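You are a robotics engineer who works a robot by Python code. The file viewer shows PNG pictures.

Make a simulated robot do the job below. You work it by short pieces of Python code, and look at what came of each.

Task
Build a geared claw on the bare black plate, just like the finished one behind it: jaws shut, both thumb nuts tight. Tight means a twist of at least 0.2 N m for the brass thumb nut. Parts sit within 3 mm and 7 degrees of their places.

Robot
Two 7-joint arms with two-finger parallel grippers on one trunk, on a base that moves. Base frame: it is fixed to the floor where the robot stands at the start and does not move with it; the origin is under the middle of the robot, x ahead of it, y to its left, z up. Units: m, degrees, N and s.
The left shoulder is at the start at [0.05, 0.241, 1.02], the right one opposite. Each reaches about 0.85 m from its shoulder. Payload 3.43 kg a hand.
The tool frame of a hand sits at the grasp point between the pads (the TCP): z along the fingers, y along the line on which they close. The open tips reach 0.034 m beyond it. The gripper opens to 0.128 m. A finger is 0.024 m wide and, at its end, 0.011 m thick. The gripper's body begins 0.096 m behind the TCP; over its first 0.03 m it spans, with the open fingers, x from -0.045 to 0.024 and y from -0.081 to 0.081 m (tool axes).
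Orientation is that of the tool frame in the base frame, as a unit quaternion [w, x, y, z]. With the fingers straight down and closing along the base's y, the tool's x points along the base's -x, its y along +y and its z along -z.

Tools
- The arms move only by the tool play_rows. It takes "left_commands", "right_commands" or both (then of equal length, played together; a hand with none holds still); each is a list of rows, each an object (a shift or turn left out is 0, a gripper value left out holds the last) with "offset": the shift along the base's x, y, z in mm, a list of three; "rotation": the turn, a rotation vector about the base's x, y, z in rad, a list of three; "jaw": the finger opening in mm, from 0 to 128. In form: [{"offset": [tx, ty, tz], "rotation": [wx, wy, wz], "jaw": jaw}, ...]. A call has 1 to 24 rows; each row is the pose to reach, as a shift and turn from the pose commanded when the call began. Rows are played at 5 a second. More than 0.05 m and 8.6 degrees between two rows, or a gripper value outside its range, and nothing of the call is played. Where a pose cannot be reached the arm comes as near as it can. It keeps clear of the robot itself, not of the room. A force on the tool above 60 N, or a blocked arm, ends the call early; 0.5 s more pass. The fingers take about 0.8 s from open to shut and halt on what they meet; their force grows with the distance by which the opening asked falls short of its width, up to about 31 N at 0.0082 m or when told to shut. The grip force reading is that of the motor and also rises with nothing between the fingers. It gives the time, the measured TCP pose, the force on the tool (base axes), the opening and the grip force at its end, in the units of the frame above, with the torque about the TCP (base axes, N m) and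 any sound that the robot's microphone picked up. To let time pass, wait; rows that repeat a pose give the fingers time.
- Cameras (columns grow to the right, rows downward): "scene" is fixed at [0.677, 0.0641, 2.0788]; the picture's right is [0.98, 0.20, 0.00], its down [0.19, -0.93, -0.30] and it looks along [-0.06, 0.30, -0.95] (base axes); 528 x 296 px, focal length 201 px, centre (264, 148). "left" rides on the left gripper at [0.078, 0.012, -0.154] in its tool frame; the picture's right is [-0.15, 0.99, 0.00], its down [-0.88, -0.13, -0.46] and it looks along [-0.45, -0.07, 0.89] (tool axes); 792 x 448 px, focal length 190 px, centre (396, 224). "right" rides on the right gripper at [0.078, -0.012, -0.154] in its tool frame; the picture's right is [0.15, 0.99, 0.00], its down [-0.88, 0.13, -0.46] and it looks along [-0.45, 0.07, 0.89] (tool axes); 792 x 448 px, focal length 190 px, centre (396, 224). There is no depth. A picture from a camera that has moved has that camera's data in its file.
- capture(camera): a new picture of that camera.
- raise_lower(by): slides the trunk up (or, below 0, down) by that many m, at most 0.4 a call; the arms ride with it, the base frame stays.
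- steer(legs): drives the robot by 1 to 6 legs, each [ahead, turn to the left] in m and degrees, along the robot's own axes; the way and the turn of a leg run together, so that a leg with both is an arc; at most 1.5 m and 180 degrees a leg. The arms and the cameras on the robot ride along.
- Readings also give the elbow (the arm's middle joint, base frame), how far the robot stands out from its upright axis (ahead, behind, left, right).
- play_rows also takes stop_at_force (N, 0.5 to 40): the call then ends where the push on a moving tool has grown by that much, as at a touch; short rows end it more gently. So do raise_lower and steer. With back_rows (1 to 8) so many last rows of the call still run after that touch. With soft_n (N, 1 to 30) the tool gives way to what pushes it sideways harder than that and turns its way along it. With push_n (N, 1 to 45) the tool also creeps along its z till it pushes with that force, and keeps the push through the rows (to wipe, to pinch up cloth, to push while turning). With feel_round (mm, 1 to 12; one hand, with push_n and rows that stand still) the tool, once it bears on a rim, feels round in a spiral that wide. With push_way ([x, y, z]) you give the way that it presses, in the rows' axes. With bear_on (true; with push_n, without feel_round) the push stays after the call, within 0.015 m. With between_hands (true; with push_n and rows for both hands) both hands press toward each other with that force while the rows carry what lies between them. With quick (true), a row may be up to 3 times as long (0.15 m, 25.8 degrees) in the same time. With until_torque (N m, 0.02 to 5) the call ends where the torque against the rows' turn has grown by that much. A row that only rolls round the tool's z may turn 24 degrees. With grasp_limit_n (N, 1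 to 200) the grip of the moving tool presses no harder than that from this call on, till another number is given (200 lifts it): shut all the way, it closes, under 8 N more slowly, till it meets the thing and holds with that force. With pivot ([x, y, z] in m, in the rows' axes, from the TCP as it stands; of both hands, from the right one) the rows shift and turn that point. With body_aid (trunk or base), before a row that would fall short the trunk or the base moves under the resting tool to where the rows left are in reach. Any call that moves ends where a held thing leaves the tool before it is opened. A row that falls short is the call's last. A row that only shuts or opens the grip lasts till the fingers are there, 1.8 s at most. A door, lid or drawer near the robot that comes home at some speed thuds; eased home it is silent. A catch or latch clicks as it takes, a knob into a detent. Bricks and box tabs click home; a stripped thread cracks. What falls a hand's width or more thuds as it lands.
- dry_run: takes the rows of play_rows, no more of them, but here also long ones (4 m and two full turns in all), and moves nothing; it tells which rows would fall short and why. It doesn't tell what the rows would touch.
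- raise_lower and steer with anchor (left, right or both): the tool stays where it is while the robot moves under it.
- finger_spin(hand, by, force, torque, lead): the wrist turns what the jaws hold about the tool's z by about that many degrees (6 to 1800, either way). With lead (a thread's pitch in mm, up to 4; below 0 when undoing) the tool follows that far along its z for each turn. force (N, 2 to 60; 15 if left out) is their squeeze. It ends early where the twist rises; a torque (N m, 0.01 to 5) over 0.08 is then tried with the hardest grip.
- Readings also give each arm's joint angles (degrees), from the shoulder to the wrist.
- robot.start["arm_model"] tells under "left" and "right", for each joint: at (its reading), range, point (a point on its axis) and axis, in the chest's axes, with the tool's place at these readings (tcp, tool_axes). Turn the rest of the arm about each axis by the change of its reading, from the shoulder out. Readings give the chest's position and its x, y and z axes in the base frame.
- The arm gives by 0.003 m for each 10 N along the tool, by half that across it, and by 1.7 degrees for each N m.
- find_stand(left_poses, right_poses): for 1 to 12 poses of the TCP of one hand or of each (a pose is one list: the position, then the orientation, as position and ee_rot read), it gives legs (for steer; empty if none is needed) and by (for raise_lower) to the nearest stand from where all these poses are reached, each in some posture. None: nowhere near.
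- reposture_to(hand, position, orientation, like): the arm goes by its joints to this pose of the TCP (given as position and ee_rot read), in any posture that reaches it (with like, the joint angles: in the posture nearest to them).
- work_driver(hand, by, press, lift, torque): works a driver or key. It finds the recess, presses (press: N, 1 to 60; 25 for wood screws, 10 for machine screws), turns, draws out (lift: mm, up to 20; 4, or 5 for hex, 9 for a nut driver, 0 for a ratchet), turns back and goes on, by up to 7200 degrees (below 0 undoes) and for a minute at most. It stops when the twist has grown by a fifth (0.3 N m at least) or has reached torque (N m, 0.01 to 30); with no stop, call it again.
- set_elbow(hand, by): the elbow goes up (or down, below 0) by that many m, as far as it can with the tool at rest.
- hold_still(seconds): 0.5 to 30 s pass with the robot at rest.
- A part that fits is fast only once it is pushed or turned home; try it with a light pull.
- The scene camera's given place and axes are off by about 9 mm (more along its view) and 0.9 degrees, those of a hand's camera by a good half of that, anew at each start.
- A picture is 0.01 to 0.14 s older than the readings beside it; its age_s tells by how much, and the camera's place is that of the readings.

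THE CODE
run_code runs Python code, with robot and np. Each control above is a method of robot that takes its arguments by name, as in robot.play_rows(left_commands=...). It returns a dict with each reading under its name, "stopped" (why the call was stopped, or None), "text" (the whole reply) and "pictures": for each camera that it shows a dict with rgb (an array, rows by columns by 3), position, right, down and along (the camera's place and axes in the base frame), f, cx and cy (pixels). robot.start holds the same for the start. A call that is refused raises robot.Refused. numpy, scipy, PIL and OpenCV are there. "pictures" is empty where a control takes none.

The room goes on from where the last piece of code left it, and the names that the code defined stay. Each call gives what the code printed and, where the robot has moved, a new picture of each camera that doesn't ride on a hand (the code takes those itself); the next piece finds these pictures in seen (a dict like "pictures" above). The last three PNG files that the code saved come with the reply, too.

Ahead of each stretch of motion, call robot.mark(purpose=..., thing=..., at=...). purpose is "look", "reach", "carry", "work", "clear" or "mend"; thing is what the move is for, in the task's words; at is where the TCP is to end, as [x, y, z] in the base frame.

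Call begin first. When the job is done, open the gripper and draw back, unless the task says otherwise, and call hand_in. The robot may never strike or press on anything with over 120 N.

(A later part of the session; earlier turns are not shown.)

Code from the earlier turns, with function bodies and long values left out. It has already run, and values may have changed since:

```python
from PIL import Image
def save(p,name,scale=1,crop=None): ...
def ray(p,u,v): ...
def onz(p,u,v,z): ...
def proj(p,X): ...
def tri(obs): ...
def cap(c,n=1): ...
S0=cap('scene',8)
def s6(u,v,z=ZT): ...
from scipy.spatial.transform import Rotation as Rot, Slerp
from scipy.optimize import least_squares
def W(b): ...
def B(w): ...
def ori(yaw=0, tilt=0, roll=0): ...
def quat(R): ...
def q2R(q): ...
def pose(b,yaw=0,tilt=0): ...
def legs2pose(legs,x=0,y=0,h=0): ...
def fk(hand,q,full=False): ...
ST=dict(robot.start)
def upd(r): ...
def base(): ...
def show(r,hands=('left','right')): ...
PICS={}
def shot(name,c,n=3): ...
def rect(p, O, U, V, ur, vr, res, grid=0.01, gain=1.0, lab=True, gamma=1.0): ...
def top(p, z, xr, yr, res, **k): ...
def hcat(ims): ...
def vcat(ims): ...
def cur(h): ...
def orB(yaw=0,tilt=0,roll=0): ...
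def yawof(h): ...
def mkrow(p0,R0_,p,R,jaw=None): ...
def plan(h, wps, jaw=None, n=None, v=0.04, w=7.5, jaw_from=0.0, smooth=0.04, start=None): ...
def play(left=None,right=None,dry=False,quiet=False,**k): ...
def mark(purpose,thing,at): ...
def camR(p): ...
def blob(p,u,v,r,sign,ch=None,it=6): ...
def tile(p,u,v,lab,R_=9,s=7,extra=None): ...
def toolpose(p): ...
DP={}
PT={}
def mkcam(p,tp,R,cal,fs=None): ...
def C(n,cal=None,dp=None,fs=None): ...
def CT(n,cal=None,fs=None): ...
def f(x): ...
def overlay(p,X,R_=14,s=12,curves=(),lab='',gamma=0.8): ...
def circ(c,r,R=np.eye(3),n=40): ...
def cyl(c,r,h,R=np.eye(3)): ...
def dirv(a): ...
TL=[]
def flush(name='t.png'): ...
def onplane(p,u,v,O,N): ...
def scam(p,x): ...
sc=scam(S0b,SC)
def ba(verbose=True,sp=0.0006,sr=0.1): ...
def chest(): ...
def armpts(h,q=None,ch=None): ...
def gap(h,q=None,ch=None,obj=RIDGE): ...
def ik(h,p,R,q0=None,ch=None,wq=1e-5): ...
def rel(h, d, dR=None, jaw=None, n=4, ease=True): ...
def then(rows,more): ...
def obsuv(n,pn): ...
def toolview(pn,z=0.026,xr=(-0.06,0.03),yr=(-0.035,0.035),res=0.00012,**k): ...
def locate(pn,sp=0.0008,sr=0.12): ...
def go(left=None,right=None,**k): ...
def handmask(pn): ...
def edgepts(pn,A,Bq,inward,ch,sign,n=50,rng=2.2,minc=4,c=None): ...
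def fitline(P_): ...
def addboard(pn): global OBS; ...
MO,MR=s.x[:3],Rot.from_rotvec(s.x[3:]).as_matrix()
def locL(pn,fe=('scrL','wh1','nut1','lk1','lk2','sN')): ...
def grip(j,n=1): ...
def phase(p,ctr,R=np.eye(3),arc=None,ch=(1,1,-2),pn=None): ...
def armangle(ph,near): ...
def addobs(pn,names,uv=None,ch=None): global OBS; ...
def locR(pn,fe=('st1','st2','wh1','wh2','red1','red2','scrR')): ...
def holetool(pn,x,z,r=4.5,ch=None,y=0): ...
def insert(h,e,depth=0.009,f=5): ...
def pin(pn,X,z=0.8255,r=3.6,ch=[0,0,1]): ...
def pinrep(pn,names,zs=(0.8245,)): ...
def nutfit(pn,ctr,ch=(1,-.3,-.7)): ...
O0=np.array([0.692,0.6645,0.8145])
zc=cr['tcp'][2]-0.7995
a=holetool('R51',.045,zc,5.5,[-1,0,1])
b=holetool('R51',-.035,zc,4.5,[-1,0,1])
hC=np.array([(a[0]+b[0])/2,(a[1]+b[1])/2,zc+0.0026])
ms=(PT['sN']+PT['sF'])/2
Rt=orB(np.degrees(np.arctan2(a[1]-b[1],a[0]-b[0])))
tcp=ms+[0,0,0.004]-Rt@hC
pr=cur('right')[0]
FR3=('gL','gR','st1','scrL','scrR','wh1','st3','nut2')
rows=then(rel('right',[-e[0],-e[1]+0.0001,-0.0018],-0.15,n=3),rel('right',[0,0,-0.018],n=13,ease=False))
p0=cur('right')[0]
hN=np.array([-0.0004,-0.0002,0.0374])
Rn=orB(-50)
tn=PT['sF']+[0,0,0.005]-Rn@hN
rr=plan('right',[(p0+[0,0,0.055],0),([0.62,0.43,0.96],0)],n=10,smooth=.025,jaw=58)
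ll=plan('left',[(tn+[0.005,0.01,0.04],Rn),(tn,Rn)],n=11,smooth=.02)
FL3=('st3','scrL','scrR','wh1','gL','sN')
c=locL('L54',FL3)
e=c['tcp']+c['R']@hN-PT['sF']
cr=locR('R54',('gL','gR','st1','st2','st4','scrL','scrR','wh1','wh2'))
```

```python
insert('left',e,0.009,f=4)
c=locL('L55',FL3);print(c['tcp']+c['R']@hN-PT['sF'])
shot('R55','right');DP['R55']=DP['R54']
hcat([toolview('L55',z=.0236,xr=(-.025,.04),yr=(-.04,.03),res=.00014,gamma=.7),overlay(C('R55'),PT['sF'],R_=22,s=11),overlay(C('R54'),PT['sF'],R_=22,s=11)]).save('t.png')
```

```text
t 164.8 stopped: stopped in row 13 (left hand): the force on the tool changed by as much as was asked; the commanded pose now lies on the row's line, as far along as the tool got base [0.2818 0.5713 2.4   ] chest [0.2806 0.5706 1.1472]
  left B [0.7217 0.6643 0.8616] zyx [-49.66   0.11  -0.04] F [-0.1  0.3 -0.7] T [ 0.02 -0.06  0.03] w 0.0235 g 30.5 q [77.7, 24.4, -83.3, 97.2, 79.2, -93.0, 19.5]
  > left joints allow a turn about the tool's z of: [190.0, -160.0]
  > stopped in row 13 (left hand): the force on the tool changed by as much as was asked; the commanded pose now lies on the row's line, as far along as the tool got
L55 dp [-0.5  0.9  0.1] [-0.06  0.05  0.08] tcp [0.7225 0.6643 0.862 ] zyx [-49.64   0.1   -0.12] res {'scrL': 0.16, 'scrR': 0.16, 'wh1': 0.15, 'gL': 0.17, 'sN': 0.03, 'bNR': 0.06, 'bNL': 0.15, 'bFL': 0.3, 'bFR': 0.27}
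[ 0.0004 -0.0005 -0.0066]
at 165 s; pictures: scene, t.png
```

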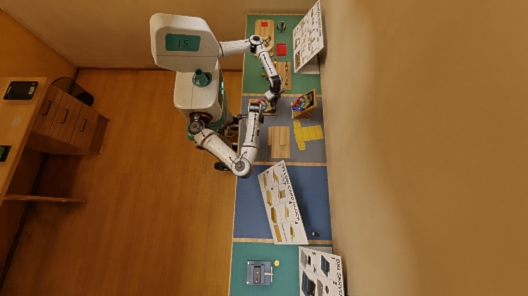

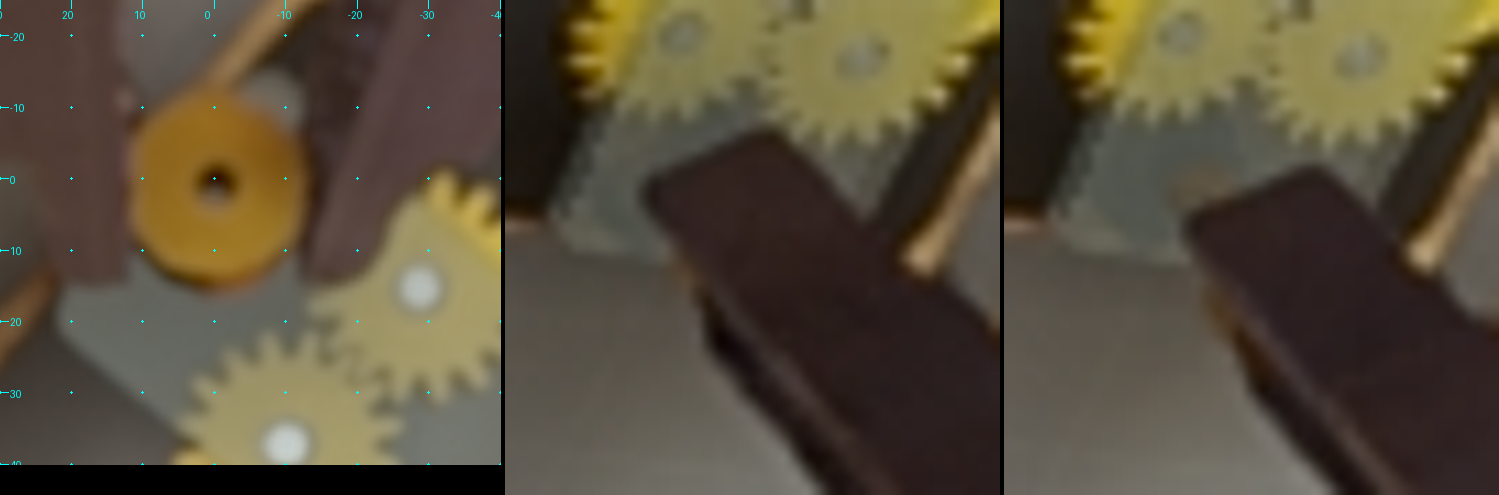

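```python
mark('work','brass thumb nut',c['tcp']-[0,0,0.004])
r=robot.finger_spin(hand='left',by=900,force=15,torque=0.32,lead=1.0);show(r,['left'])
c=locL('L56',FL3+('gR',))
def nutz(pn,stud):
    c=C(pn);uv=blob(PICS[pn],*proj(c,stud*[1,1,0]+[0,0,.836]),13.5,1,[1,0,-1.2]);o,d=ray(c,*uv);t=((stud-o)[:2]@d[:2])/(d[:2]@d[:2]);return o+t*d
print(nutz('L55',PT['sF']),nutz('L56',PT['sF']))
hcat([top(C(n),0.8346,(0.66,0.755),(0.62,0.71),0.00016,gamma=.7) for n in('L55','L56')]).save('t.png')
```

```text
t 202.6 stopped: None base [0.2818 0.5713 2.4   ] chest [0.2806 0.5706 1.1472]
  left B [0.7212 0.6635 0.8619] zyx [-50.64   0.09  -0.76] F [ 0.2  0.5 -0.6] T [ 0.03 -0.03  0.  ] w 0.0377 g 0.1 q [58.7, 18.7, -59.0, 97.2, 61.8, -110.7, 11.7]
  > fingers rolled: 900.0
  > strokes: 7
L56 dp [-0.1  0.9 -1.1] [-0.04 -0.01  0.11] tcp [0.7222 0.665  0.8613] zyx [-50.61  -0.09  -0.68] res {'scrL': 0.1, 'scrR': 0.09, 'wh1': 0.09, 'gL': 0.17, 'sN': 0.07, 'bNR': 0.1, 'bNL': 0.17, 'bFL': 0.26, 'bFR': 0.16}
[0.722  0.6643 0.8345] [0.7224 0.6645 0.8326]
at 203 s; pictures: scene, t.png
```

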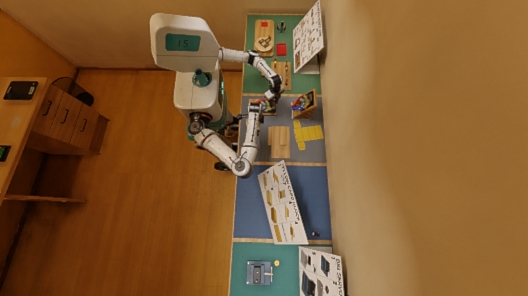

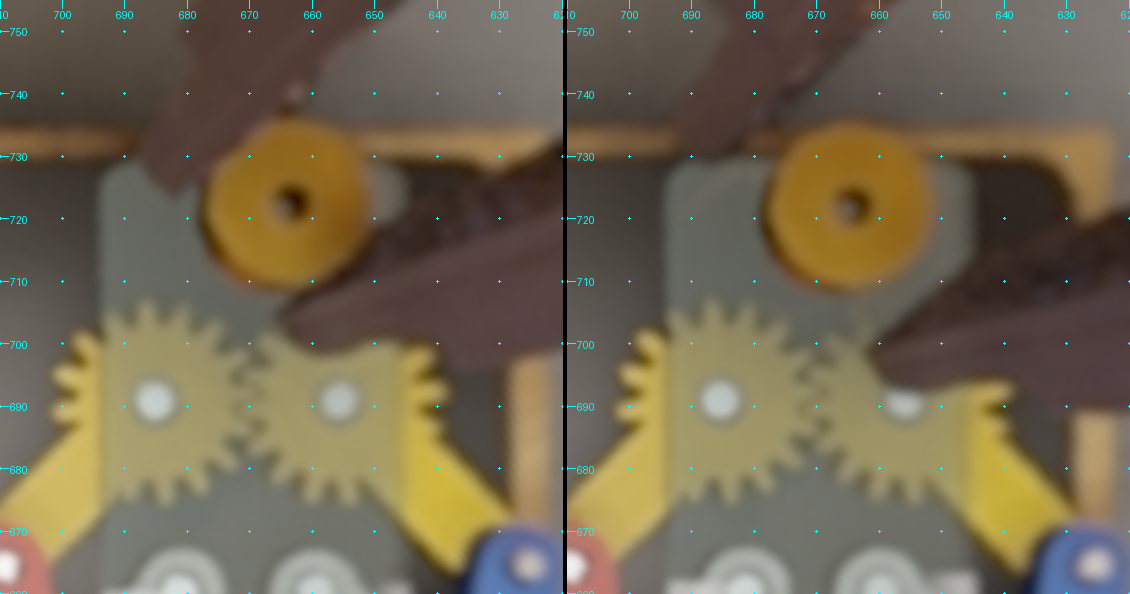

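```python
r=robot.finger_spin(hand='left',by=1500,force=15,torque=0.32,lead=0.8);show(r,['left'])
c=locL('L57',FL3)
print(nutz('L57',PT['sF']))
hcat([top(C(n),0.8346,(0.66,0.755),(0.62,0.71),0.00016,gamma=.7) for n in('L56','L57')]).save('t.png')
```

```text
t 239.2 stopped: the twist at the wrist rose to the torque asked for base [0.2818 0.5713 2.4   ] chest [0.2806 0.5706 1.1472]
  left B [0.7239 0.6641 0.8598] zyx [-112.98   -1.07   -0.86] F [ 0.   0.2 -1. ] T [ 0.01 -0.   -0.01] w 0.0369 g 0.1 q [61.9, 20.3, -63.2, 96.3, 65.9, -107.4, -49.5]
  > fingers rolled: 659.0
  > strokes: 7
  > stopped: the twist at the wrist rose to the torque asked for
L57 dp [-0.7 -0.9  0.2] [ 0.15 -0.08 -0.03] tcp [0.722  0.6645 0.8589] zyx [-112.98   -0.78   -0.81] res {'st3': 0.16, 'scrL': 0.15, 'bNL': 0.08, 'bFL': 0.77}
[0.7212 0.665  0.8331]
at 239 s; pictures: scene, t.png
```

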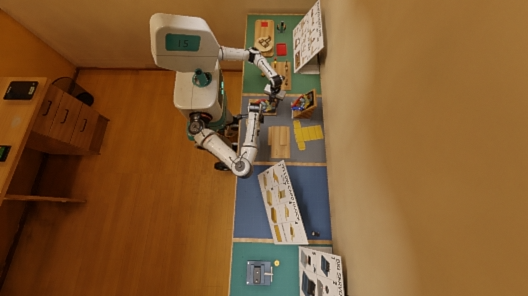

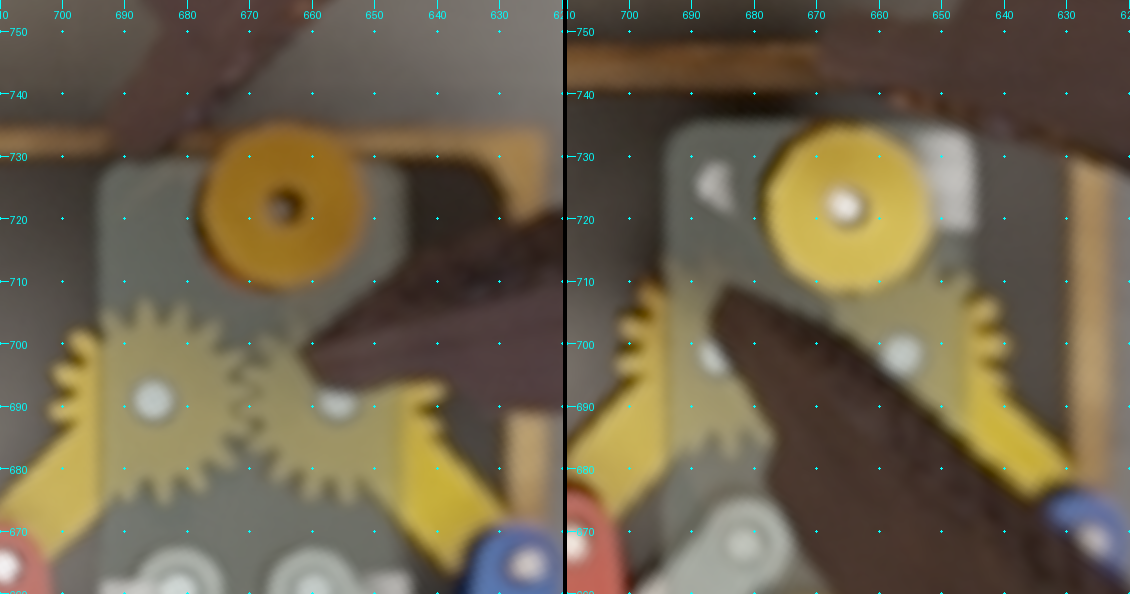

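```python
def tobody(X,b): 
    return Rot.from_euler('z',-b[2],degrees=True).apply(np.asarray(X)-[b[0],b[1],0])
b0=(0.2804,0.5695,31.7)
X=tri([(C('R5'),650,223.5),(C('R10'),666.5,65.5)]);print('hip disc',tobody(X[0],b0),X[1])
print('edge',onz(C('R17'),1123/2,500/2,.7825),onz(C('R17'),1089/2,20/2,.7825),onz(C('R0'),150,238,.7825))
print('leg',onz(C('R1'),596/2,190/2,0),onz(C('R0'),436,179,0))
print('chair',tri([(C('R0'),386/2,247/2),(C('L0'),355/2,376/2)]),tri([(C('R0'),203/2,215/2),(C('L0'),189/2,402/2)]))
print('vise',[onz(sc,220+u/6,v/6,z) for u,v,z in((160,1565,.8),(303,1567,.8),(310,1600,.82),(318,1645,.82),(473,1480,.7825),(722,1540,1.04),(325,1463,.7825))])
def legpath(legs,b):
    out=[b]
    for a,t in legs:
        s=out[-1];out+=[legs2pose([[a*k,t*k]],*s) for k in np.linspace(0,1,21)[1:]]
    return np.array(out)
HIP=np.array([[-.28,.17],[-.28,-.17],[-.25,.21],[-.25,-.21],[-.05,.21],[-.05,-.21],[.1,.19],[.1,-.19]]);WH=np.array([[x,y] for x in np.linspace(-.19,.03,6) for y in(-.25,.25)]+[[.2,.19],[.2,-.19]])
def clear(path):
    mx=[];lg=[]
    for x,y,h in path:
        R=Rot.from_euler('z',h,degrees=True).as_matrix()[:2,:2];mx.append((HIP@R.T)[:,0].max()+x);lg.append(np.linalg.norm(np.vstack([WH,HIP])@R.T+[x,y]-[.535,.254],axis=1).min())
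    return max(mx),min(lg)
for legs in ([[-.16,-95],[.68,12]],[[-.12,-97],[.68,15]],[[-.10,-95],[.66,10]]):
    p=legpath(legs,base());print(legs,p[20],p[-1],clear(p))
```

```text
hip disc [-0.0521 -0.1953  0.7151] [array([-0.3,  0.1]), array([ 0.4, -0.4])]
edge [0.4835 0.7976 0.7825] [0.4844 0.5201 0.7825] [ 0.4824 -0.6862  0.7825]
leg [0.5146 0.259  0.    ] [0.5263 0.2582 0.    ]
chair (array([ 0.1733, -1.1402,  0.025 ]), [array([-0., -0.]), array([0., 0.])]) (array([ 0.1309, -1.1178,  0.3909]), [array([0.3, 1. ]), array([-0.4, -0.7])])
vise [array([ 0.5778, -0.3205,  0.8   ]), array([ 0.713 , -0.3189,  0.8   ]), array([ 0.7193, -0.3418,  0.82  ]), array([ 0.727 , -0.3779,  0.82  ]), array([ 0.8783, -0.243 ,  0.7825]), array([ 1.0291, -0.2436,  1.04  ]), array([ 0.7339, -0.2313,  0.7825])]
[[-0.16, -95], [0.68, 12]] [  0.1813   0.6721 -92.6   ] [  0.2216  -0.0054 -80.6   ] (np.float64(0.425359801041864), np.float64(0.09483197797991615))
[[-0.12, -97], [0.68, 15]] [  0.2081   0.6478 -94.6   ] [  0.2424  -0.0294 -79.6   ] (np.float64(0.44737783407222176), np.float64(0.07782236888228028))
[[-0.1, -95], [0.66, 10]] [  0.219    0.6343 -92.6   ] [  0.2466  -0.0243 -82.6   ] (np.float64(0.44840276046092875), np.float64(0.06386383816552559))
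at 239 s; pictures: none, as the robot has not moved
```

```python
pl=cur('left')[0]
mark('clear','brass thumb nut',[0.64,0.76,0.97])
go(plan('left',[(pl+[0,0,0.045],-108),([0.64,0.76,0.97],-62)],n=9,smooth=.025,jaw=42))
shot('L58','left');shot('R58','right');DP['R58']=DP['R54']
legs=[[-.18,-97],[.72,15]];p=legpath(legs,base());print(p[-1],clear(p))
mark('reach','second brass thumb nut',[0.7485,-0.329,0.82])
show(robot.steer(legs=legs))
l=shot('L59','left');save(l,'l.png',2);shot('R59','right')
addobs('L58',['scrL','scrR','wh1','gL','gR','st3','st1']);addboard('L58');TL.clear();c=locate('L58')
top(c,0.8227,(0.545,0.745),(0.595,0.735),0.00025,gamma=.8).save('t.png')
```

```text
t 241.5 stopped: None base [0.2818 0.5713 2.4   ] chest [0.2804 0.5699 1.1466]
  left B [0.6393 0.7598 0.9695] zyx [-61.99  -0.2   -0.16] F [ 0.  -0.5 -0.2] T [-0.01  0.03  0.02] w 0.0424 g 0.1 q [87.2, 46.8, -74.9, 122.3, 95.6, -101.8, 11.1]
  > left joints allow a turn about the tool's z of: [180.0, -160.0]
[  0.2077  -0.0309 -79.6   ] (np.float64(0.41258514572810134), np.float64(0.11331760291928791))
t 249.4 stopped: None base [  0.2141  -0.0142 -79.    ] chest [ 0.2134 -0.0155  1.1471]
  left B [ 0.4548 -0.3421  0.9689] zyx [-143.88   -0.06   -0.15] F [-1.   0.2  0.6] T [-0.04 -0.02  0.01] w 0.0424 g 0.1 q [87.1, 46.7, -74.9, 122.2, 95.6, -101.9, 10.9]
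  right B [ 0.1229 -0.3689  0.9596] zyx [-81.85   0.13   0.19] F [-0.1  0.3  0.4] T [-0.01  0.02  0.  ] w 0.0569 g 0.1 q [101.9, 46.3, -92.1, 129.3, 100.6, -89.8, 85.8]
  > cut short: leg 1
L58 dp [-1.  -0.5 -1.3] [ 0.15  0.15 -0.01] tcp [0.6389 0.7603 0.9684] zyx [-62.04   0.03  -0.19] res {'scrL': 0.07, 'scrR': 2.07, 'gL': 0.16, 'gR': 0.16, 'st3': 0.05, 'bNR': 0.06, 'bNL': 0.19, 'bFR': 0.29}
at 249 s; pictures: scene, l.png, t.png
```

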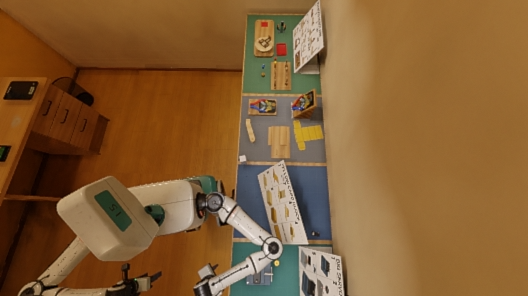

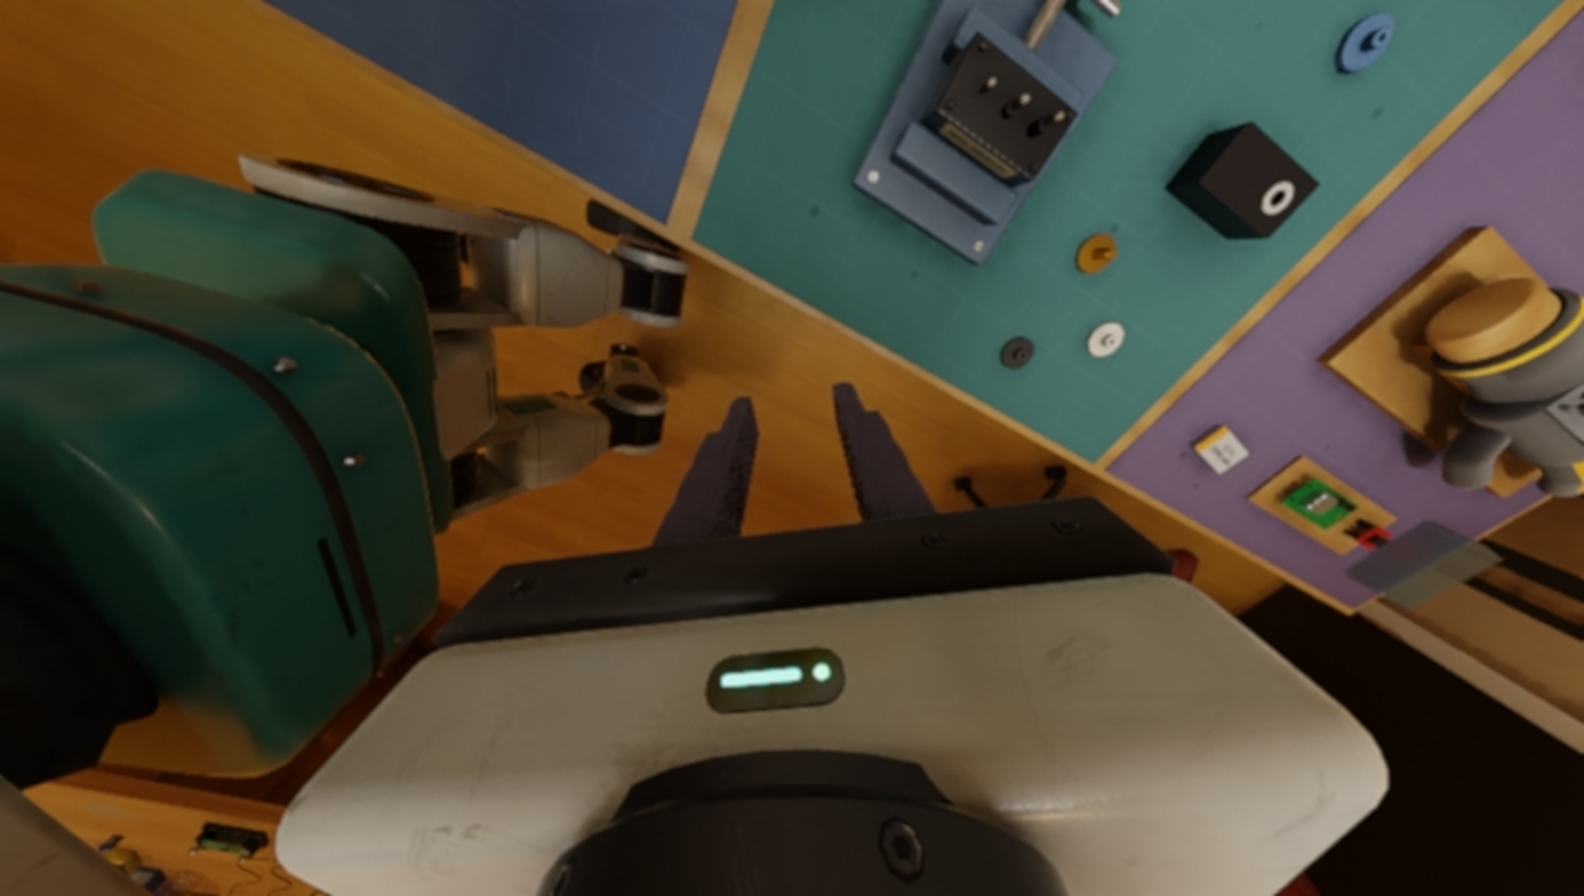

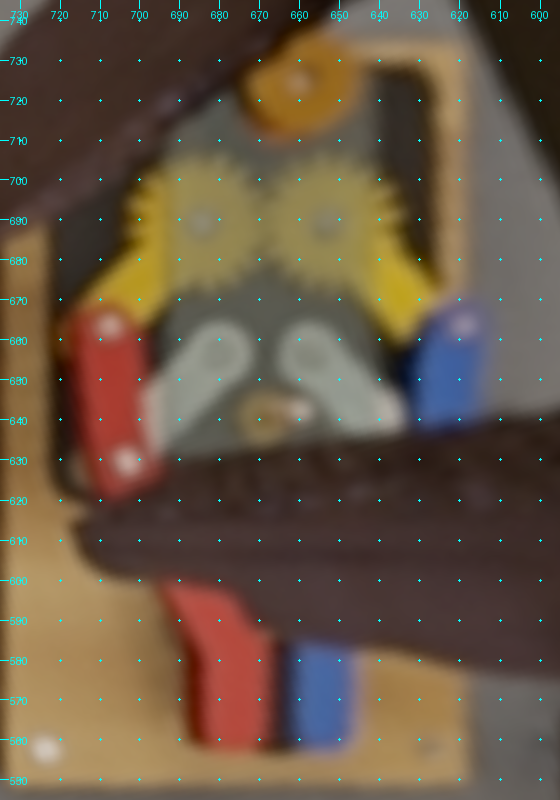

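```python
n3=np.array([0.7485,-0.329,0])
q,e_=ik('left',n3+[0,0,0.82],orB(-155),[72,85,-82,96,85,-80,-60]);print(q,gap('left',q),armpts('left',q)[0][3])
go(plan('left',[([0.70,-0.33,0.955],-153),(n3+[0,0,0.90],-155)],n=10,smooth=.03))
print(gap('left'),B(ST['left_elbow']))
l=shot('L60','left',4);save(l,'l.png',1.5)
top(C('L60'),0.7966,(0.69,0.79),(-0.39,-0.28),0.00018,gamma=.9).save('t.png')
```

```text
[ 70.0823  78.5272 -83.4051  97.064   84.4513 -77.718  -57.1515] [0.1076 0.1076] [ 0.7687 -0.0364  1.1217]
t 251.8 stopped: None base [  0.2141  -0.0145 -79.    ] chest [ 0.2129 -0.0167  1.1467]
  left B [ 0.7494 -0.3283  0.8999] zyx [-154.76   -0.     -0.36] F [-0.   0.5  0.3] T [0.01 0.02 0.02] w 0.0424 g 0.0 q [73.5, 80.2, -73.0, 99.4, 87.6, -91.5, -57.1]
  > left joints allow a turn about the tool's z of: [110.0, -230.0]
[0.1144 0.1144] [ 0.7708 -0.0294  1.1301]
at 252 s; pictures: scene, l.png, t.png
```

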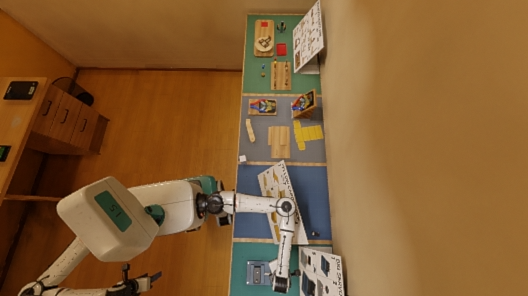

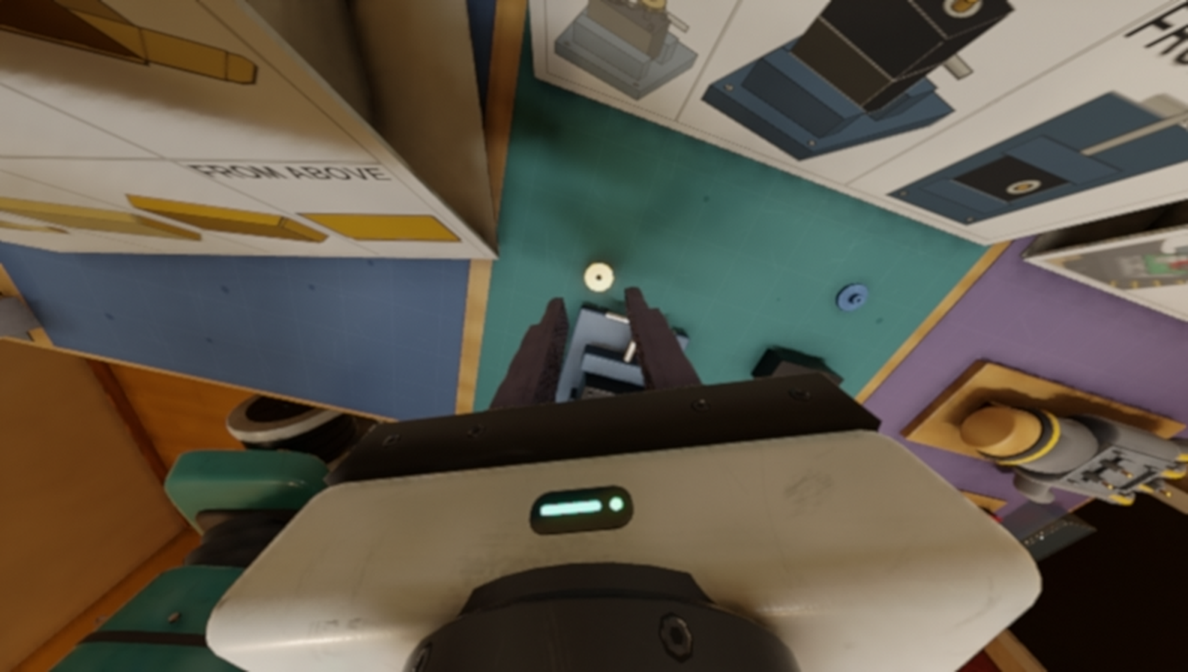

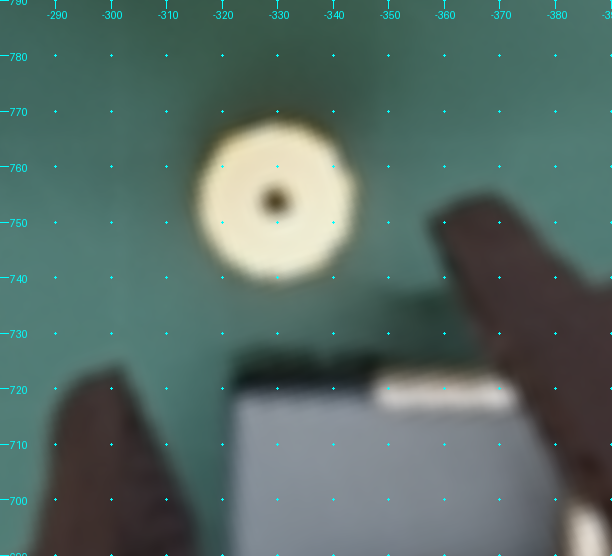

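```python
cl=C('L60');n3=onz(cl,*blob(PICS['L60'],*proj(cl,[.7537,-.3296,.7966]),3.5,-1),0.7966)
a=nutfit('L60',n3,(1,0,0));yn=a+15;yn=yn+30*np.round((-158-yn)/30);print(n3,yn)
go(rel('left',n3*[1,1,0]+[0,0,0.8206]-cl['tcp'],orB(yn)@cl['R'].T,jaw=38,n=6))
shot('L61','left',4);cl=C('L61')
uv=blob(PICS['L61'],*proj(cl,n3),4.2,-1,[1,0,0]);print(cl['tcp'],onz(cl,*uv,.7966),tri([(cl,*uv),(C('L60'),*proj(C('L60'),n3))]),gap('left'))
zt=cl['tcp'][2]-0.7966;h=holetool('L61',0,zt,4.2,[1,0,0]);print(h)
hcat([toolview(n,z=z,xr=(-.025,.025),yr=(-.03,.03),res=.00012,gamma=.9) for n,z in(('L41',.0236),('L61',zt))]).save('t.png')
```

```text
nut r 13.66 c [ 0.7538 -0.3297] amp 0.07 corner at 10.9
[ 0.7538 -0.3295  0.7966] -154.08473361643965
t 253.3 stopped: None base [  0.2141  -0.0145 -79.    ] chest [ 0.2129 -0.0167  1.1464]
  left B [ 0.7507 -0.3315  0.8201] zyx [-154.29    0.      0.  ] F [-0.3 -0.1 -0.7] T [ 0.02 -0.01  0.01] w 0.038 g 0.0 q [68.9, 78.3, -81.7, 96.5, 84.5, -78.2, -56.9]
  > left joints allow a turn about the tool's z of: [110.0, -230.0]
[ 0.7505 -0.33    0.8201] [ 0.7527 -0.3284  0.7966] (array([ 0.7553, -0.3283,  0.803 ]), [array([0.7, 0. ]), array([-0.5, -0. ])]) [0.1067 0.1067]
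[ 0.0027 -0.0004  0.0235]
at 253 s; pictures: scene, t.png
```

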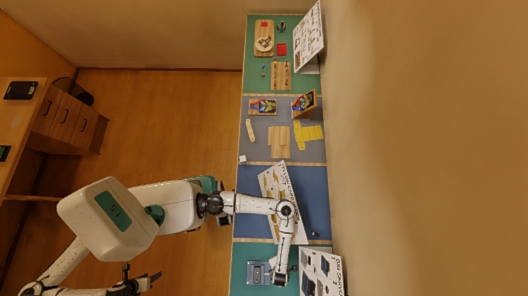

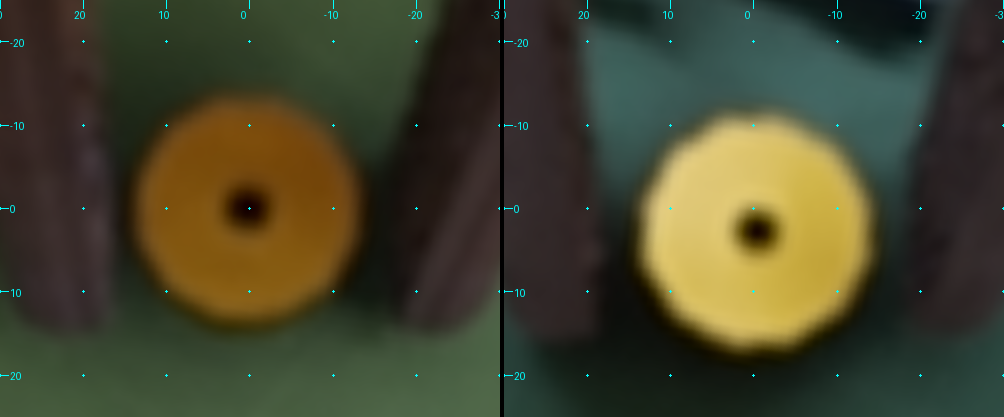

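```python
play(then(rel('left',cl['R']@[h[0]-0.0002,h[1],0],n=1),grip(36,1)+grip(0,2)))
shot('L62','left',4);hN2=holetool('L62',0,zt,4.2,[1,0,0]);print(hN2)
assert 0.021<ST['left_gripper_width']<0.027
pl=cur('left')[0]
mark('carry','second brass thumb nut',PT['sN']+[0,0,0.031])
go(plan('left',[(pl+[0,0,0.125],yn),([0.52,-0.335,0.97],-145)],n=11,smooth=.03))
goal=np.array([0.25,0.58,0])
def f(x): return np.append((np.array(legs2pose([[x[0],x[1]],[x[2],x[3]]],*base()))-goal)*[1,1,.01],(x[1]+13)*1e-3)
s=least_squares(f,[-.72,-15,.18,97]).x;legs=[[float(s[0]),float(s[1])],[float(s[2]),float(s[3])]];p=legpath(legs,base());print(legs,p[20],p[-1],clear(p))
```

```text
t 254.7 stopped: None base [  0.2141  -0.0146 -79.    ] chest [ 0.2129 -0.0168  1.1464]
  left B [ 0.7526 -0.3303  0.8206] zyx [-154.29   -0.14    0.07] F [0.3 0.4 0.2] T [0.01 0.04 0.01] w 0.0241 g 31.4 q [68.8, 78.6, -81.6, 96.2, 84.6, -78.1, -57.5]
  > left joints allow a turn about the tool's z of: [110.0, -230.0]
[-0.0001 -0.0002  0.0235]
t 257.3 stopped: None base [  0.2141  -0.0145 -79.    ] chest [ 0.2132 -0.0156  1.1458]
  left B [ 0.5198 -0.333   0.9691] zyx [-145.22    0.15   -0.06] F [-0.5  0.1 -0.3] T [-0.01 -0.03 -0.01] w 0.0241 g 31.2 q [85.9, 58.6, -73.1, 123.0, 95.5, -102.4, -1.6]
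  > left joints allow a turn about the tool's z of: [170.0, -170.0]
[[-0.6913161588741034, -13.0], [0.14463615829315954, 91.99999999999999]] [  0.16     0.6732 -92.    ] [ 0.25  0.58 -0.  ] (np.float64(0.4196921691142381), np.float64(0.10881905386539481))
at 257 s; pictures: scene
```

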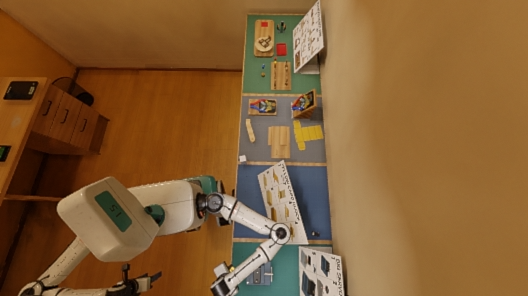

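```python
show(robot.steer(legs=legs))
hN=np.array([-0.0001,-0.0002,0.0374]);Rn=orB(-50);tn=PT['sN']+[0,0,0.006]-Rn@hN
go(plan('left',[(tn+[-0.003,0.01,0.035],Rn),(tn,Rn)],n=9,smooth=.02))
FL4=('st3','scrL','scrR','wh1','gL','gR')
c=locL('L63',FL4);e=c['tcp']+c['R']@hN-PT['sN'];print(e,holetool('L63',0,.0236,4,[1,0,0]))
save(PICS['L63'],'l.png',1.5)
```

```text
t 265.1 stopped: None base [0.248  0.5765 1.7   ] chest [0.249  0.5755 1.1464]
  left B [0.6114 0.8276 0.9683] zyx [-64.15   0.15   0.05] F [-0.3 -0.9 -0.6] T [ 0.01 -0.    0.02] w 0.0241 g 31.1 q [85.7, 58.7, -73.1, 123.1, 95.4, -102.3, -1.1]
  right B [0.5809 0.4308 0.9599] zyx [-1.22  0.1   0.24] F [0.  0.1 0.9] T [ 0.01 -0.04 -0.03] w 0.0569 g 0.2 q [102.0, 46.3, -92.0, 129.3, 100.7, -89.8, 85.9]
t 267.2 stopped: None base [0.2481 0.5765 1.7   ] chest [0.2491 0.5757 1.146 ]
  left B [0.6399 0.6638 0.8745] zyx [-49.92  -0.15  -0.07] F [ 0.5  0.1 -0.4] T [-0.01  0.01 -0.02] w 0.0241 g 31.2 q [78.4, 27.9, -83.6, 109.7, 80.5, -94.1, 29.3]
  > left joints allow a turn about the tool's z of: [200.0, -150.0]
L63 dp [-0.7  1.6  0.1] [0.03 0.   0.07] tcp [0.6407 0.6641 0.8741] zyx [-49.85  -0.28  -0.02] res {'scrL': 0.09, 'scrR': 0.04, 'wh1': 0.08, 'gL': 0.25, 'bNR': 0.16, 'bNL': 0.06, 'bFL': 0.23}
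[-0.0012 -0.0006  0.0053] [-0.0009 -0.0001  0.0236]
at 267 s; pictures: scene, l.png
```

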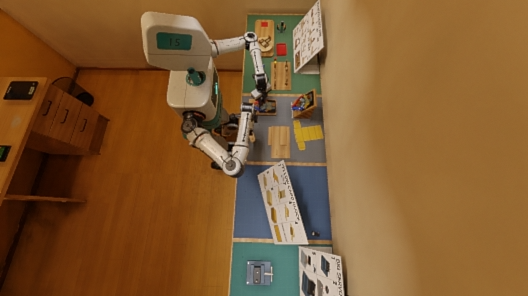

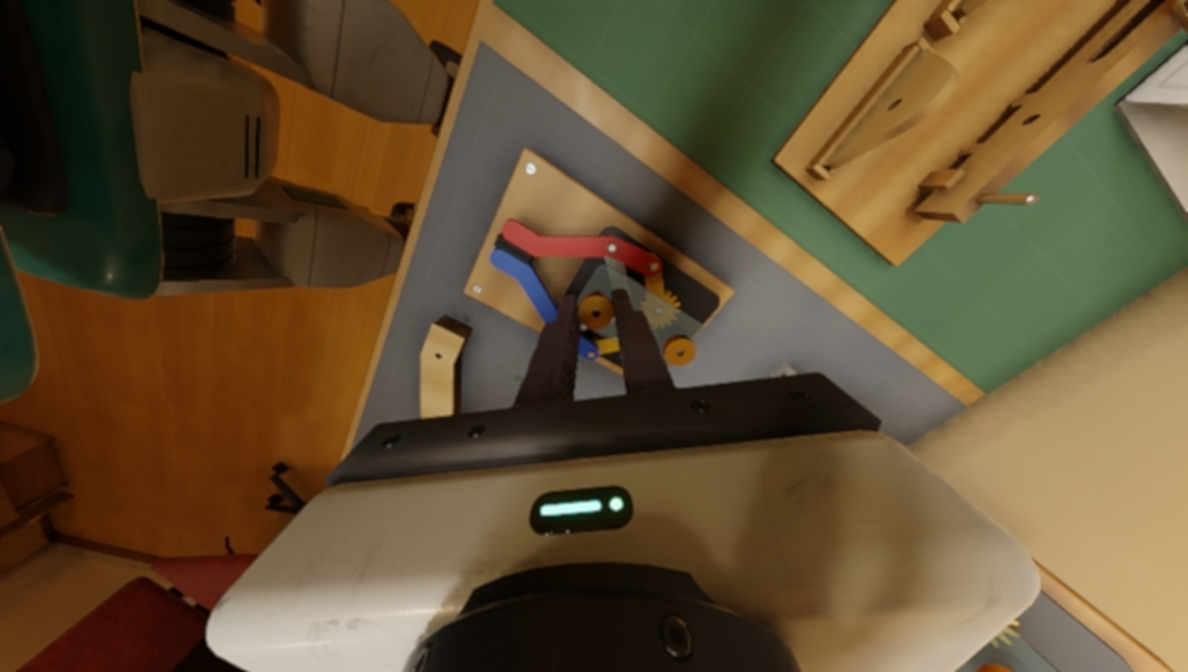

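```python
e=e+c['R']@[-0.0002,0,0]
insert('left',e,0.009,f=4)
c=locL('L64',FL4);e2=c['tcp']+c['R']@hN-PT['sN'];print(e2)
if e2[2]<-0.005:
    mark('work','second brass thumb nut',c['tcp']-[0,0,0.004])
    r=robot.finger_spin(hand='left',by=1800,force=15,torque=0.32,lead=0.8);show(r,['left'])
    c=locL('L65',FL4)
    hcat([top(C(n),0.8346,(0.55,0.745),(0.60,0.73),0.00025,gamma=.7) for n in('L64','L65')]).save('t.png')
```

```text
t 269.2 stopped: stopped in row 7 (left hand): the force on the tool changed by as much as was asked; the commanded pose now lies on the row's line, as far along as the tool got base [0.2481 0.5765 1.7   ] chest [0.249  0.5757 1.1459]
  left B [0.643  0.6645 0.8689] zyx [-49.92  -0.22   0.08] F [-0.1 -0.2  0.5] T [0.03 0.04 0.  ] w 0.0241 g 31.3 q [77.9, 28.0, -83.8, 109.2, 79.9, -93.6, 28.7]
  > left joints allow a turn about the tool's z of: [200.0, -150.0]
  > stopped in row 7 (left hand): the force on the tool changed by as much as was asked; the commanded pose now lies on the row's line, as far along as the tool got
L64 dp [0.3 0.1 0.1] [-0.01  0.01  0.01] tcp [0.6429 0.6655 0.869 ] zyx [-49.84  -0.28  -0.01] res {'scrL': 0.03, 'scrR': 0.05, 'wh1': 0.1, 'gL': 0.22, 'bNR': 0.07, 'bNL': 0.13, 'bFL': 0.27}
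[0.0011 0.0007 0.0002]
at 269 s; pictures: scene
```

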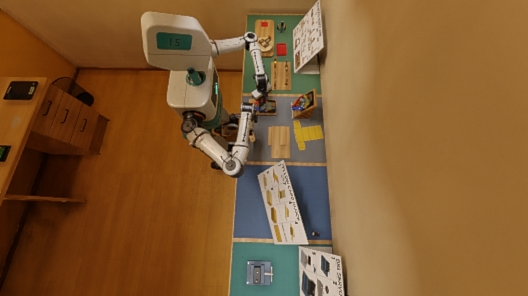

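```python
play(then(rel('left',[-0.0011,-0.0006,0.0003],n=2),rel('left',[0,0,-0.0098],n=11,ease=False)),stop_at_force=4)
c=locL('L65',FL4);e2=c['tcp']+c['R']@hN-PT['sN'];print(e2)
hcat([toolview(n,z=.0236,xr=(-.025,.03),yr=(-.03,.03),res=.00014,gamma=.7) for n in('L64','L65','L55')]).save('t.png')
```

```text
t 272.5 stopped: stopped in row 13 (left hand): the force on the tool changed by as much as was asked; the commanded pose now lies on the row's line, as far along as the tool got base [0.2481 0.5765 1.7   ] chest [0.2491 0.5757 1.1459]
  left B [0.641  0.6642 0.8639] zyx [-49.92  -0.15  -0.07] F [-1.   0.1  0.5] T [-0.01 -0.03  0.06] w 0.0239 g 30.7 q [77.1, 28.0, -84.3, 109.3, 79.1, -93.1, 28.8]
  > left joints allow a turn about the tool's z of: [200.0, -150.0]
  > stopped in row 13 (left hand): the force on the tool changed by as much as was asked; the commanded pose now lies on the row's line, as far along as the tool got
L65 dp [-0.2  1.1 -0.6] [-0.09  0.2   0.08] tcp [0.6418 0.6651 0.8618] zyx [-49.81  -0.18  -0.28] res {'scrL': 0.08, 'scrR': 0.12, 'wh1': 0.08, 'gL': 0.08, 'bNR': 0.13, 'bNL': 0.12, 'bFL': 1.12}
[-0.0002  0.0004 -0.0071]
at 272 s; pictures: scene, t.png
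```

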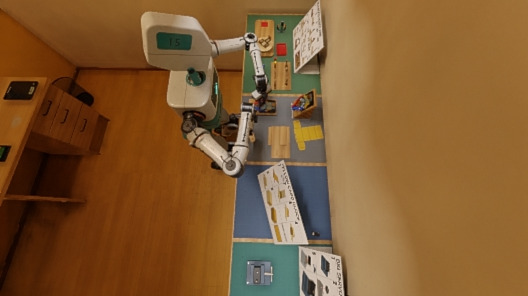

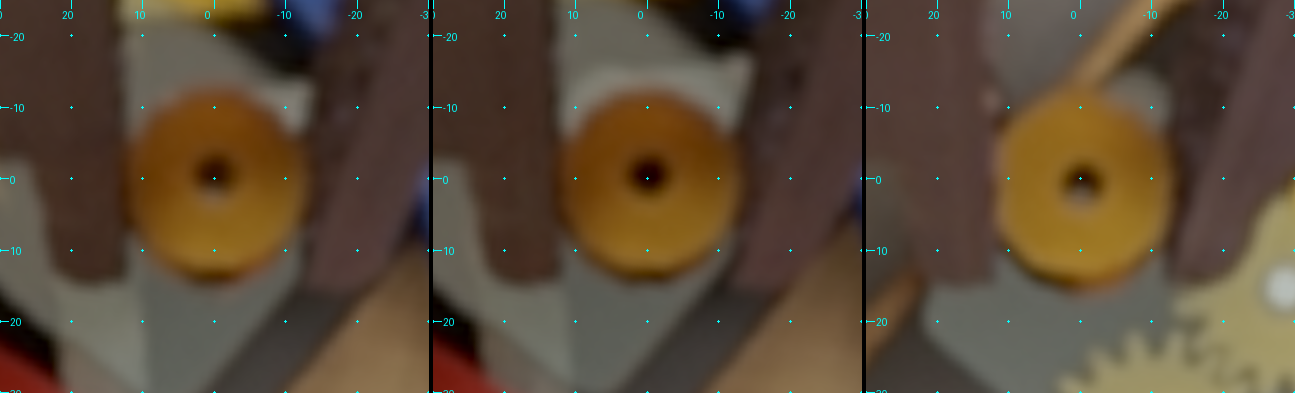

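```python
mark('work','second brass thumb nut',c['tcp']-[0,0,0.004])
r=robot.finger_spin(hand='left',by=1800,force=15,torque=0.32,lead=0.8);show(r,['left'])
c=locL('L66',FL4)
cr=locR('R66',('st1','st2','st4','scrR','wh1','wh2'))
hcat([top(C('L66'),0.8346,(0.55,0.745),(0.60,0.73),0.00025,gamma=.7),top(cr,0.8346,(0.55,0.745),(0.58,0.73),0.00025,gamma=.7)]).save('t.png')
```

```text
t 335.2 stopped: None base [0.2481 0.5765 1.7   ] chest [0.2491 0.5757 1.146 ]
  left B [0.6413 0.6639 0.8579] zyx [129.47  -0.11   0.04] F [ 0.3 -0.3 -0.2] T [0.01 0.03 0.  ] w 0.0388 g 0.0 q [71.2, 26.9, -78.4, 108.7, 75.1, -97.9, -153.2]
  > fingers rolled: 1620.0
  > strokes: 10
L66 dp [-0.2  1.6  0.2] [-0.07 -0.11 -0.01] tcp [0.6416 0.6644 0.8578] zyx [129.5    0.1    0.12] res {'scrR': 0.08, 'wh1': 0.16, 'gL': 0.13, 'gR': 0.15, 'bNR': 0.09, 'bFL': 0.18, 'bFR': 0.48}
R66 dp [1.4 0.6 0.1] [0.04 0.03 0.03] tcp [0.5826 0.432  0.9607] zyx [-1.25  0.14  0.1 ] res {'st1': 0.11, 'st2': 0.64, 'scrR': 0.12, 'wh1': 0.03, 'wh2': 0.38, 'bNR': 0.11, 'bNL': 0.19, 'bFL': 1.13, 'bFR': 2.12}
at 335 s; pictures: scene, t.png
```

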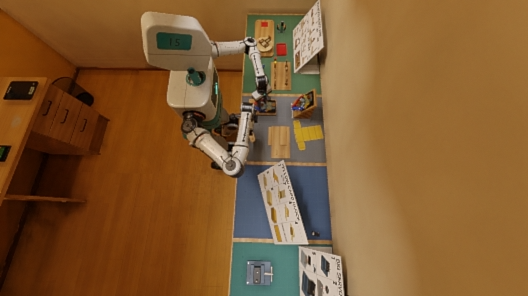

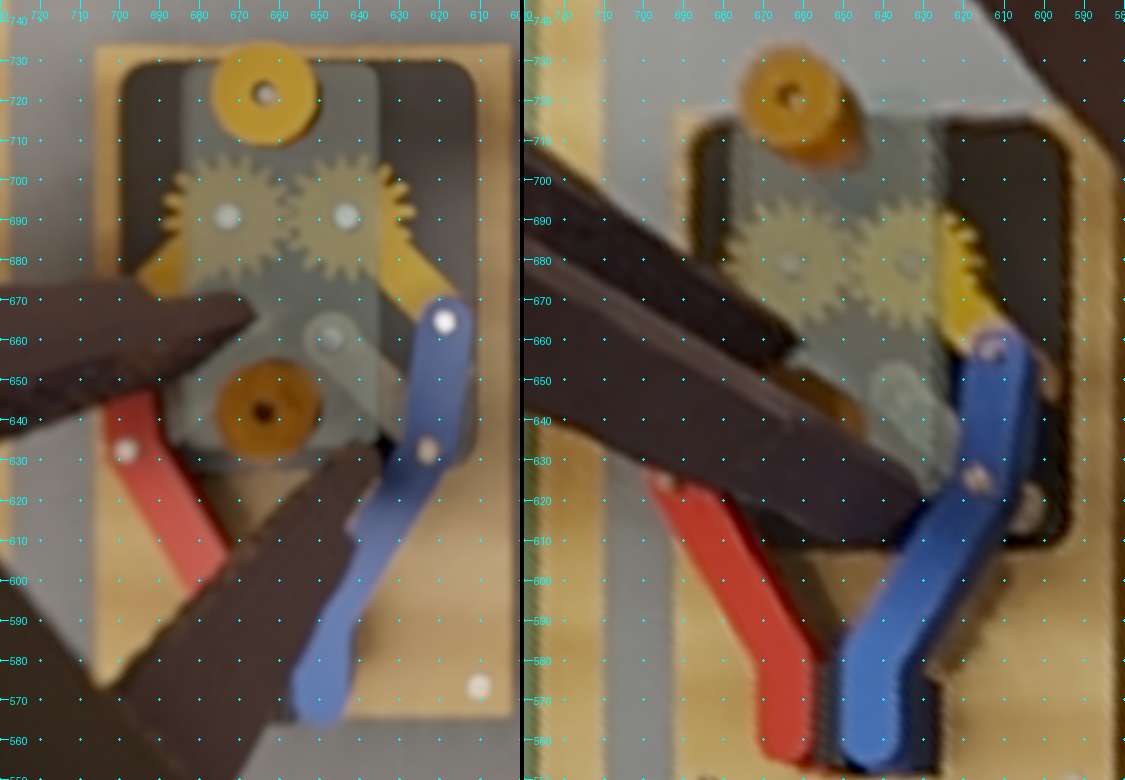

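```python
r=robot.finger_spin(hand='left',by=720,force=15,torque=0.32,lead=0.8);show(r,['left'])
c=locL('L67',FL4)
hcat([top(C(n),0.8340,(0.55,0.745),(0.60,0.73),0.00025,gamma=.7) for n in('L66','L67')]).save('t.png')
```

```text
t 359.2 stopped: the twist at the wrist rose to the torque asked for base [0.2481 0.5765 1.7   ] chest [0.2491 0.5757 1.146 ]
  left B [0.642  0.664  0.8566] zyx [-65.43  -0.05  -0.1 ] F [-0.4  0.1  0.3] T [ 0.01  0.03 -0.01] w 0.0384 g 0.1 q [56.6, 22.2, -61.8, 108.7, 63.6, -111.3, 6.6]
  > fingers rolled: 195.0
  > strokes: 5
  > stopped: the twist at the wrist rose to the torque asked for
L67 dp [-0.1  1.8 -0. ] [ 0.08 -0.03 -0.03] tcp [0.6421 0.6646 0.8565] zyx [-65.44   0.03  -0.04] res {'scrL': 0.11, 'scrR': 0.08, 'wh1': 0.02, 'gL': 0.37, 'bNR': 0.13, 'bFL': 0.25}
at 359 s; pictures: scene, t.png
```

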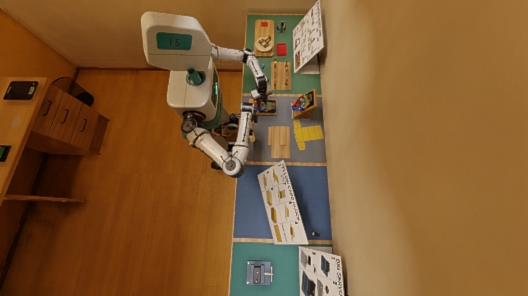

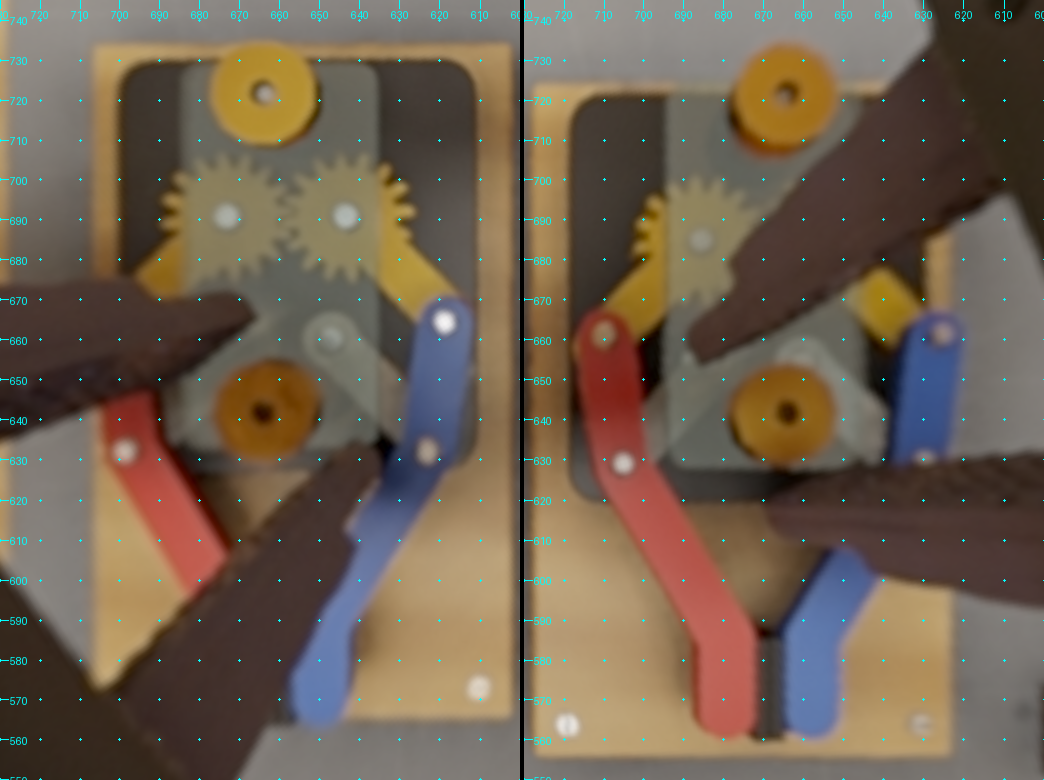

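```python
pl=cur('left')[0]
mark('clear','second brass thumb nut',[0.64,0.70,0.98])
go(plan('left',[(pl+[0,0,0.05],-65),([0.64,0.69,0.98],-65)],n=7,smooth=.02,jaw=128,jaw_from=.45))
c=locL('L68',('st3','scrL','scrR','wh1','gL','gR','st1','nut2'))
cr=locR('R68',('st1','scrR','wh1','wh2','gL','gR'))
for n,X in dict(eR=[.6647,.6198,.8245],fR=[.6307,.6243,.8245],eL=[.664,.7085,.8245],fL=[.63,.704,.8245]).items():
    print(n,np.round((pin('L68',np.array(X),0.8245,2.6,[0,1,0])-O0)*1000,1))
TL.clear()
hcat([rect(C('R4'),MO+MR[:,2]*0.0082,MR[:,1],MR[:,0],(0.065,-0.065),(0.055,-0.15),0.00026,gamma=0.8)]+[rect(p,O0+[0,0,0.0082],[0,1,0],[1,0,0],(0.065,-0.065),(0.055,-0.15),0.00026,gamma=0.8) for p in(c,cr)]).save('t.png')
s=shot('S68','scene',4)
hcat([Image.fromarray(p['rgb'].astype(np.uint8)).crop((225,0,350,296)).resize((500,1184),Image.LANCZOS) for p in(S0,s)]).save('s.png')
```

```text
t 361.1 stopped: None base [0.2481 0.5765 1.7   ] chest [0.2492 0.5774 1.1486]
  left B [0.6395 0.6903 0.9812] zyx [-64.91   0.1   -0.31] F [-0.9  0.6  0.2] T [ 0.01 -0.02  0.05] w 0.1275 g 0.1 q [84.3, 30.1, -70.5, 110.9, 91.6, -107.3, 13.7]
  > left joints allow a turn about the tool's z of: [180.0, -160.0]
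L68 dp [-0.5  0.8 -1.4] [0.11 0.08 0.02] tcp [0.6395 0.6903 0.9797] zyx [-64.86   0.23  -0.3 ] res {'st3': 0.09, 'scrL': 0.07, 'gL': 0.21, 'gR': 0.1, 'st1': 0.06, 'bNR': 0.13, 'bNL': 0.16, 'bFL': 0.21, 'bFR': 0.44}
R68 dp [0.5 0.4 0.4] [ 0.11 -0.18 -0.01] tcp [0.5818 0.4319 0.9608] zyx [-1.3  -0.05  0.17] res {'st1': 0.06, 'scrR': 0.19, 'wh1': 0.08, 'wh2': 0.31, 'gL': 0.5, 'gR': 0.28, 'bNR': 0.14, 'bNL': 0.13, 'bFL': 1.57, 'bFR': 1.95}
eR [-28.4 -44.8  10. ]
fR [-62.4 -40.3  10. ]
eL [-28.5  43.7  10. ]
fL [-62.5  39.   10. ]
at 361 s; pictures: scene, t.png, s.png
```

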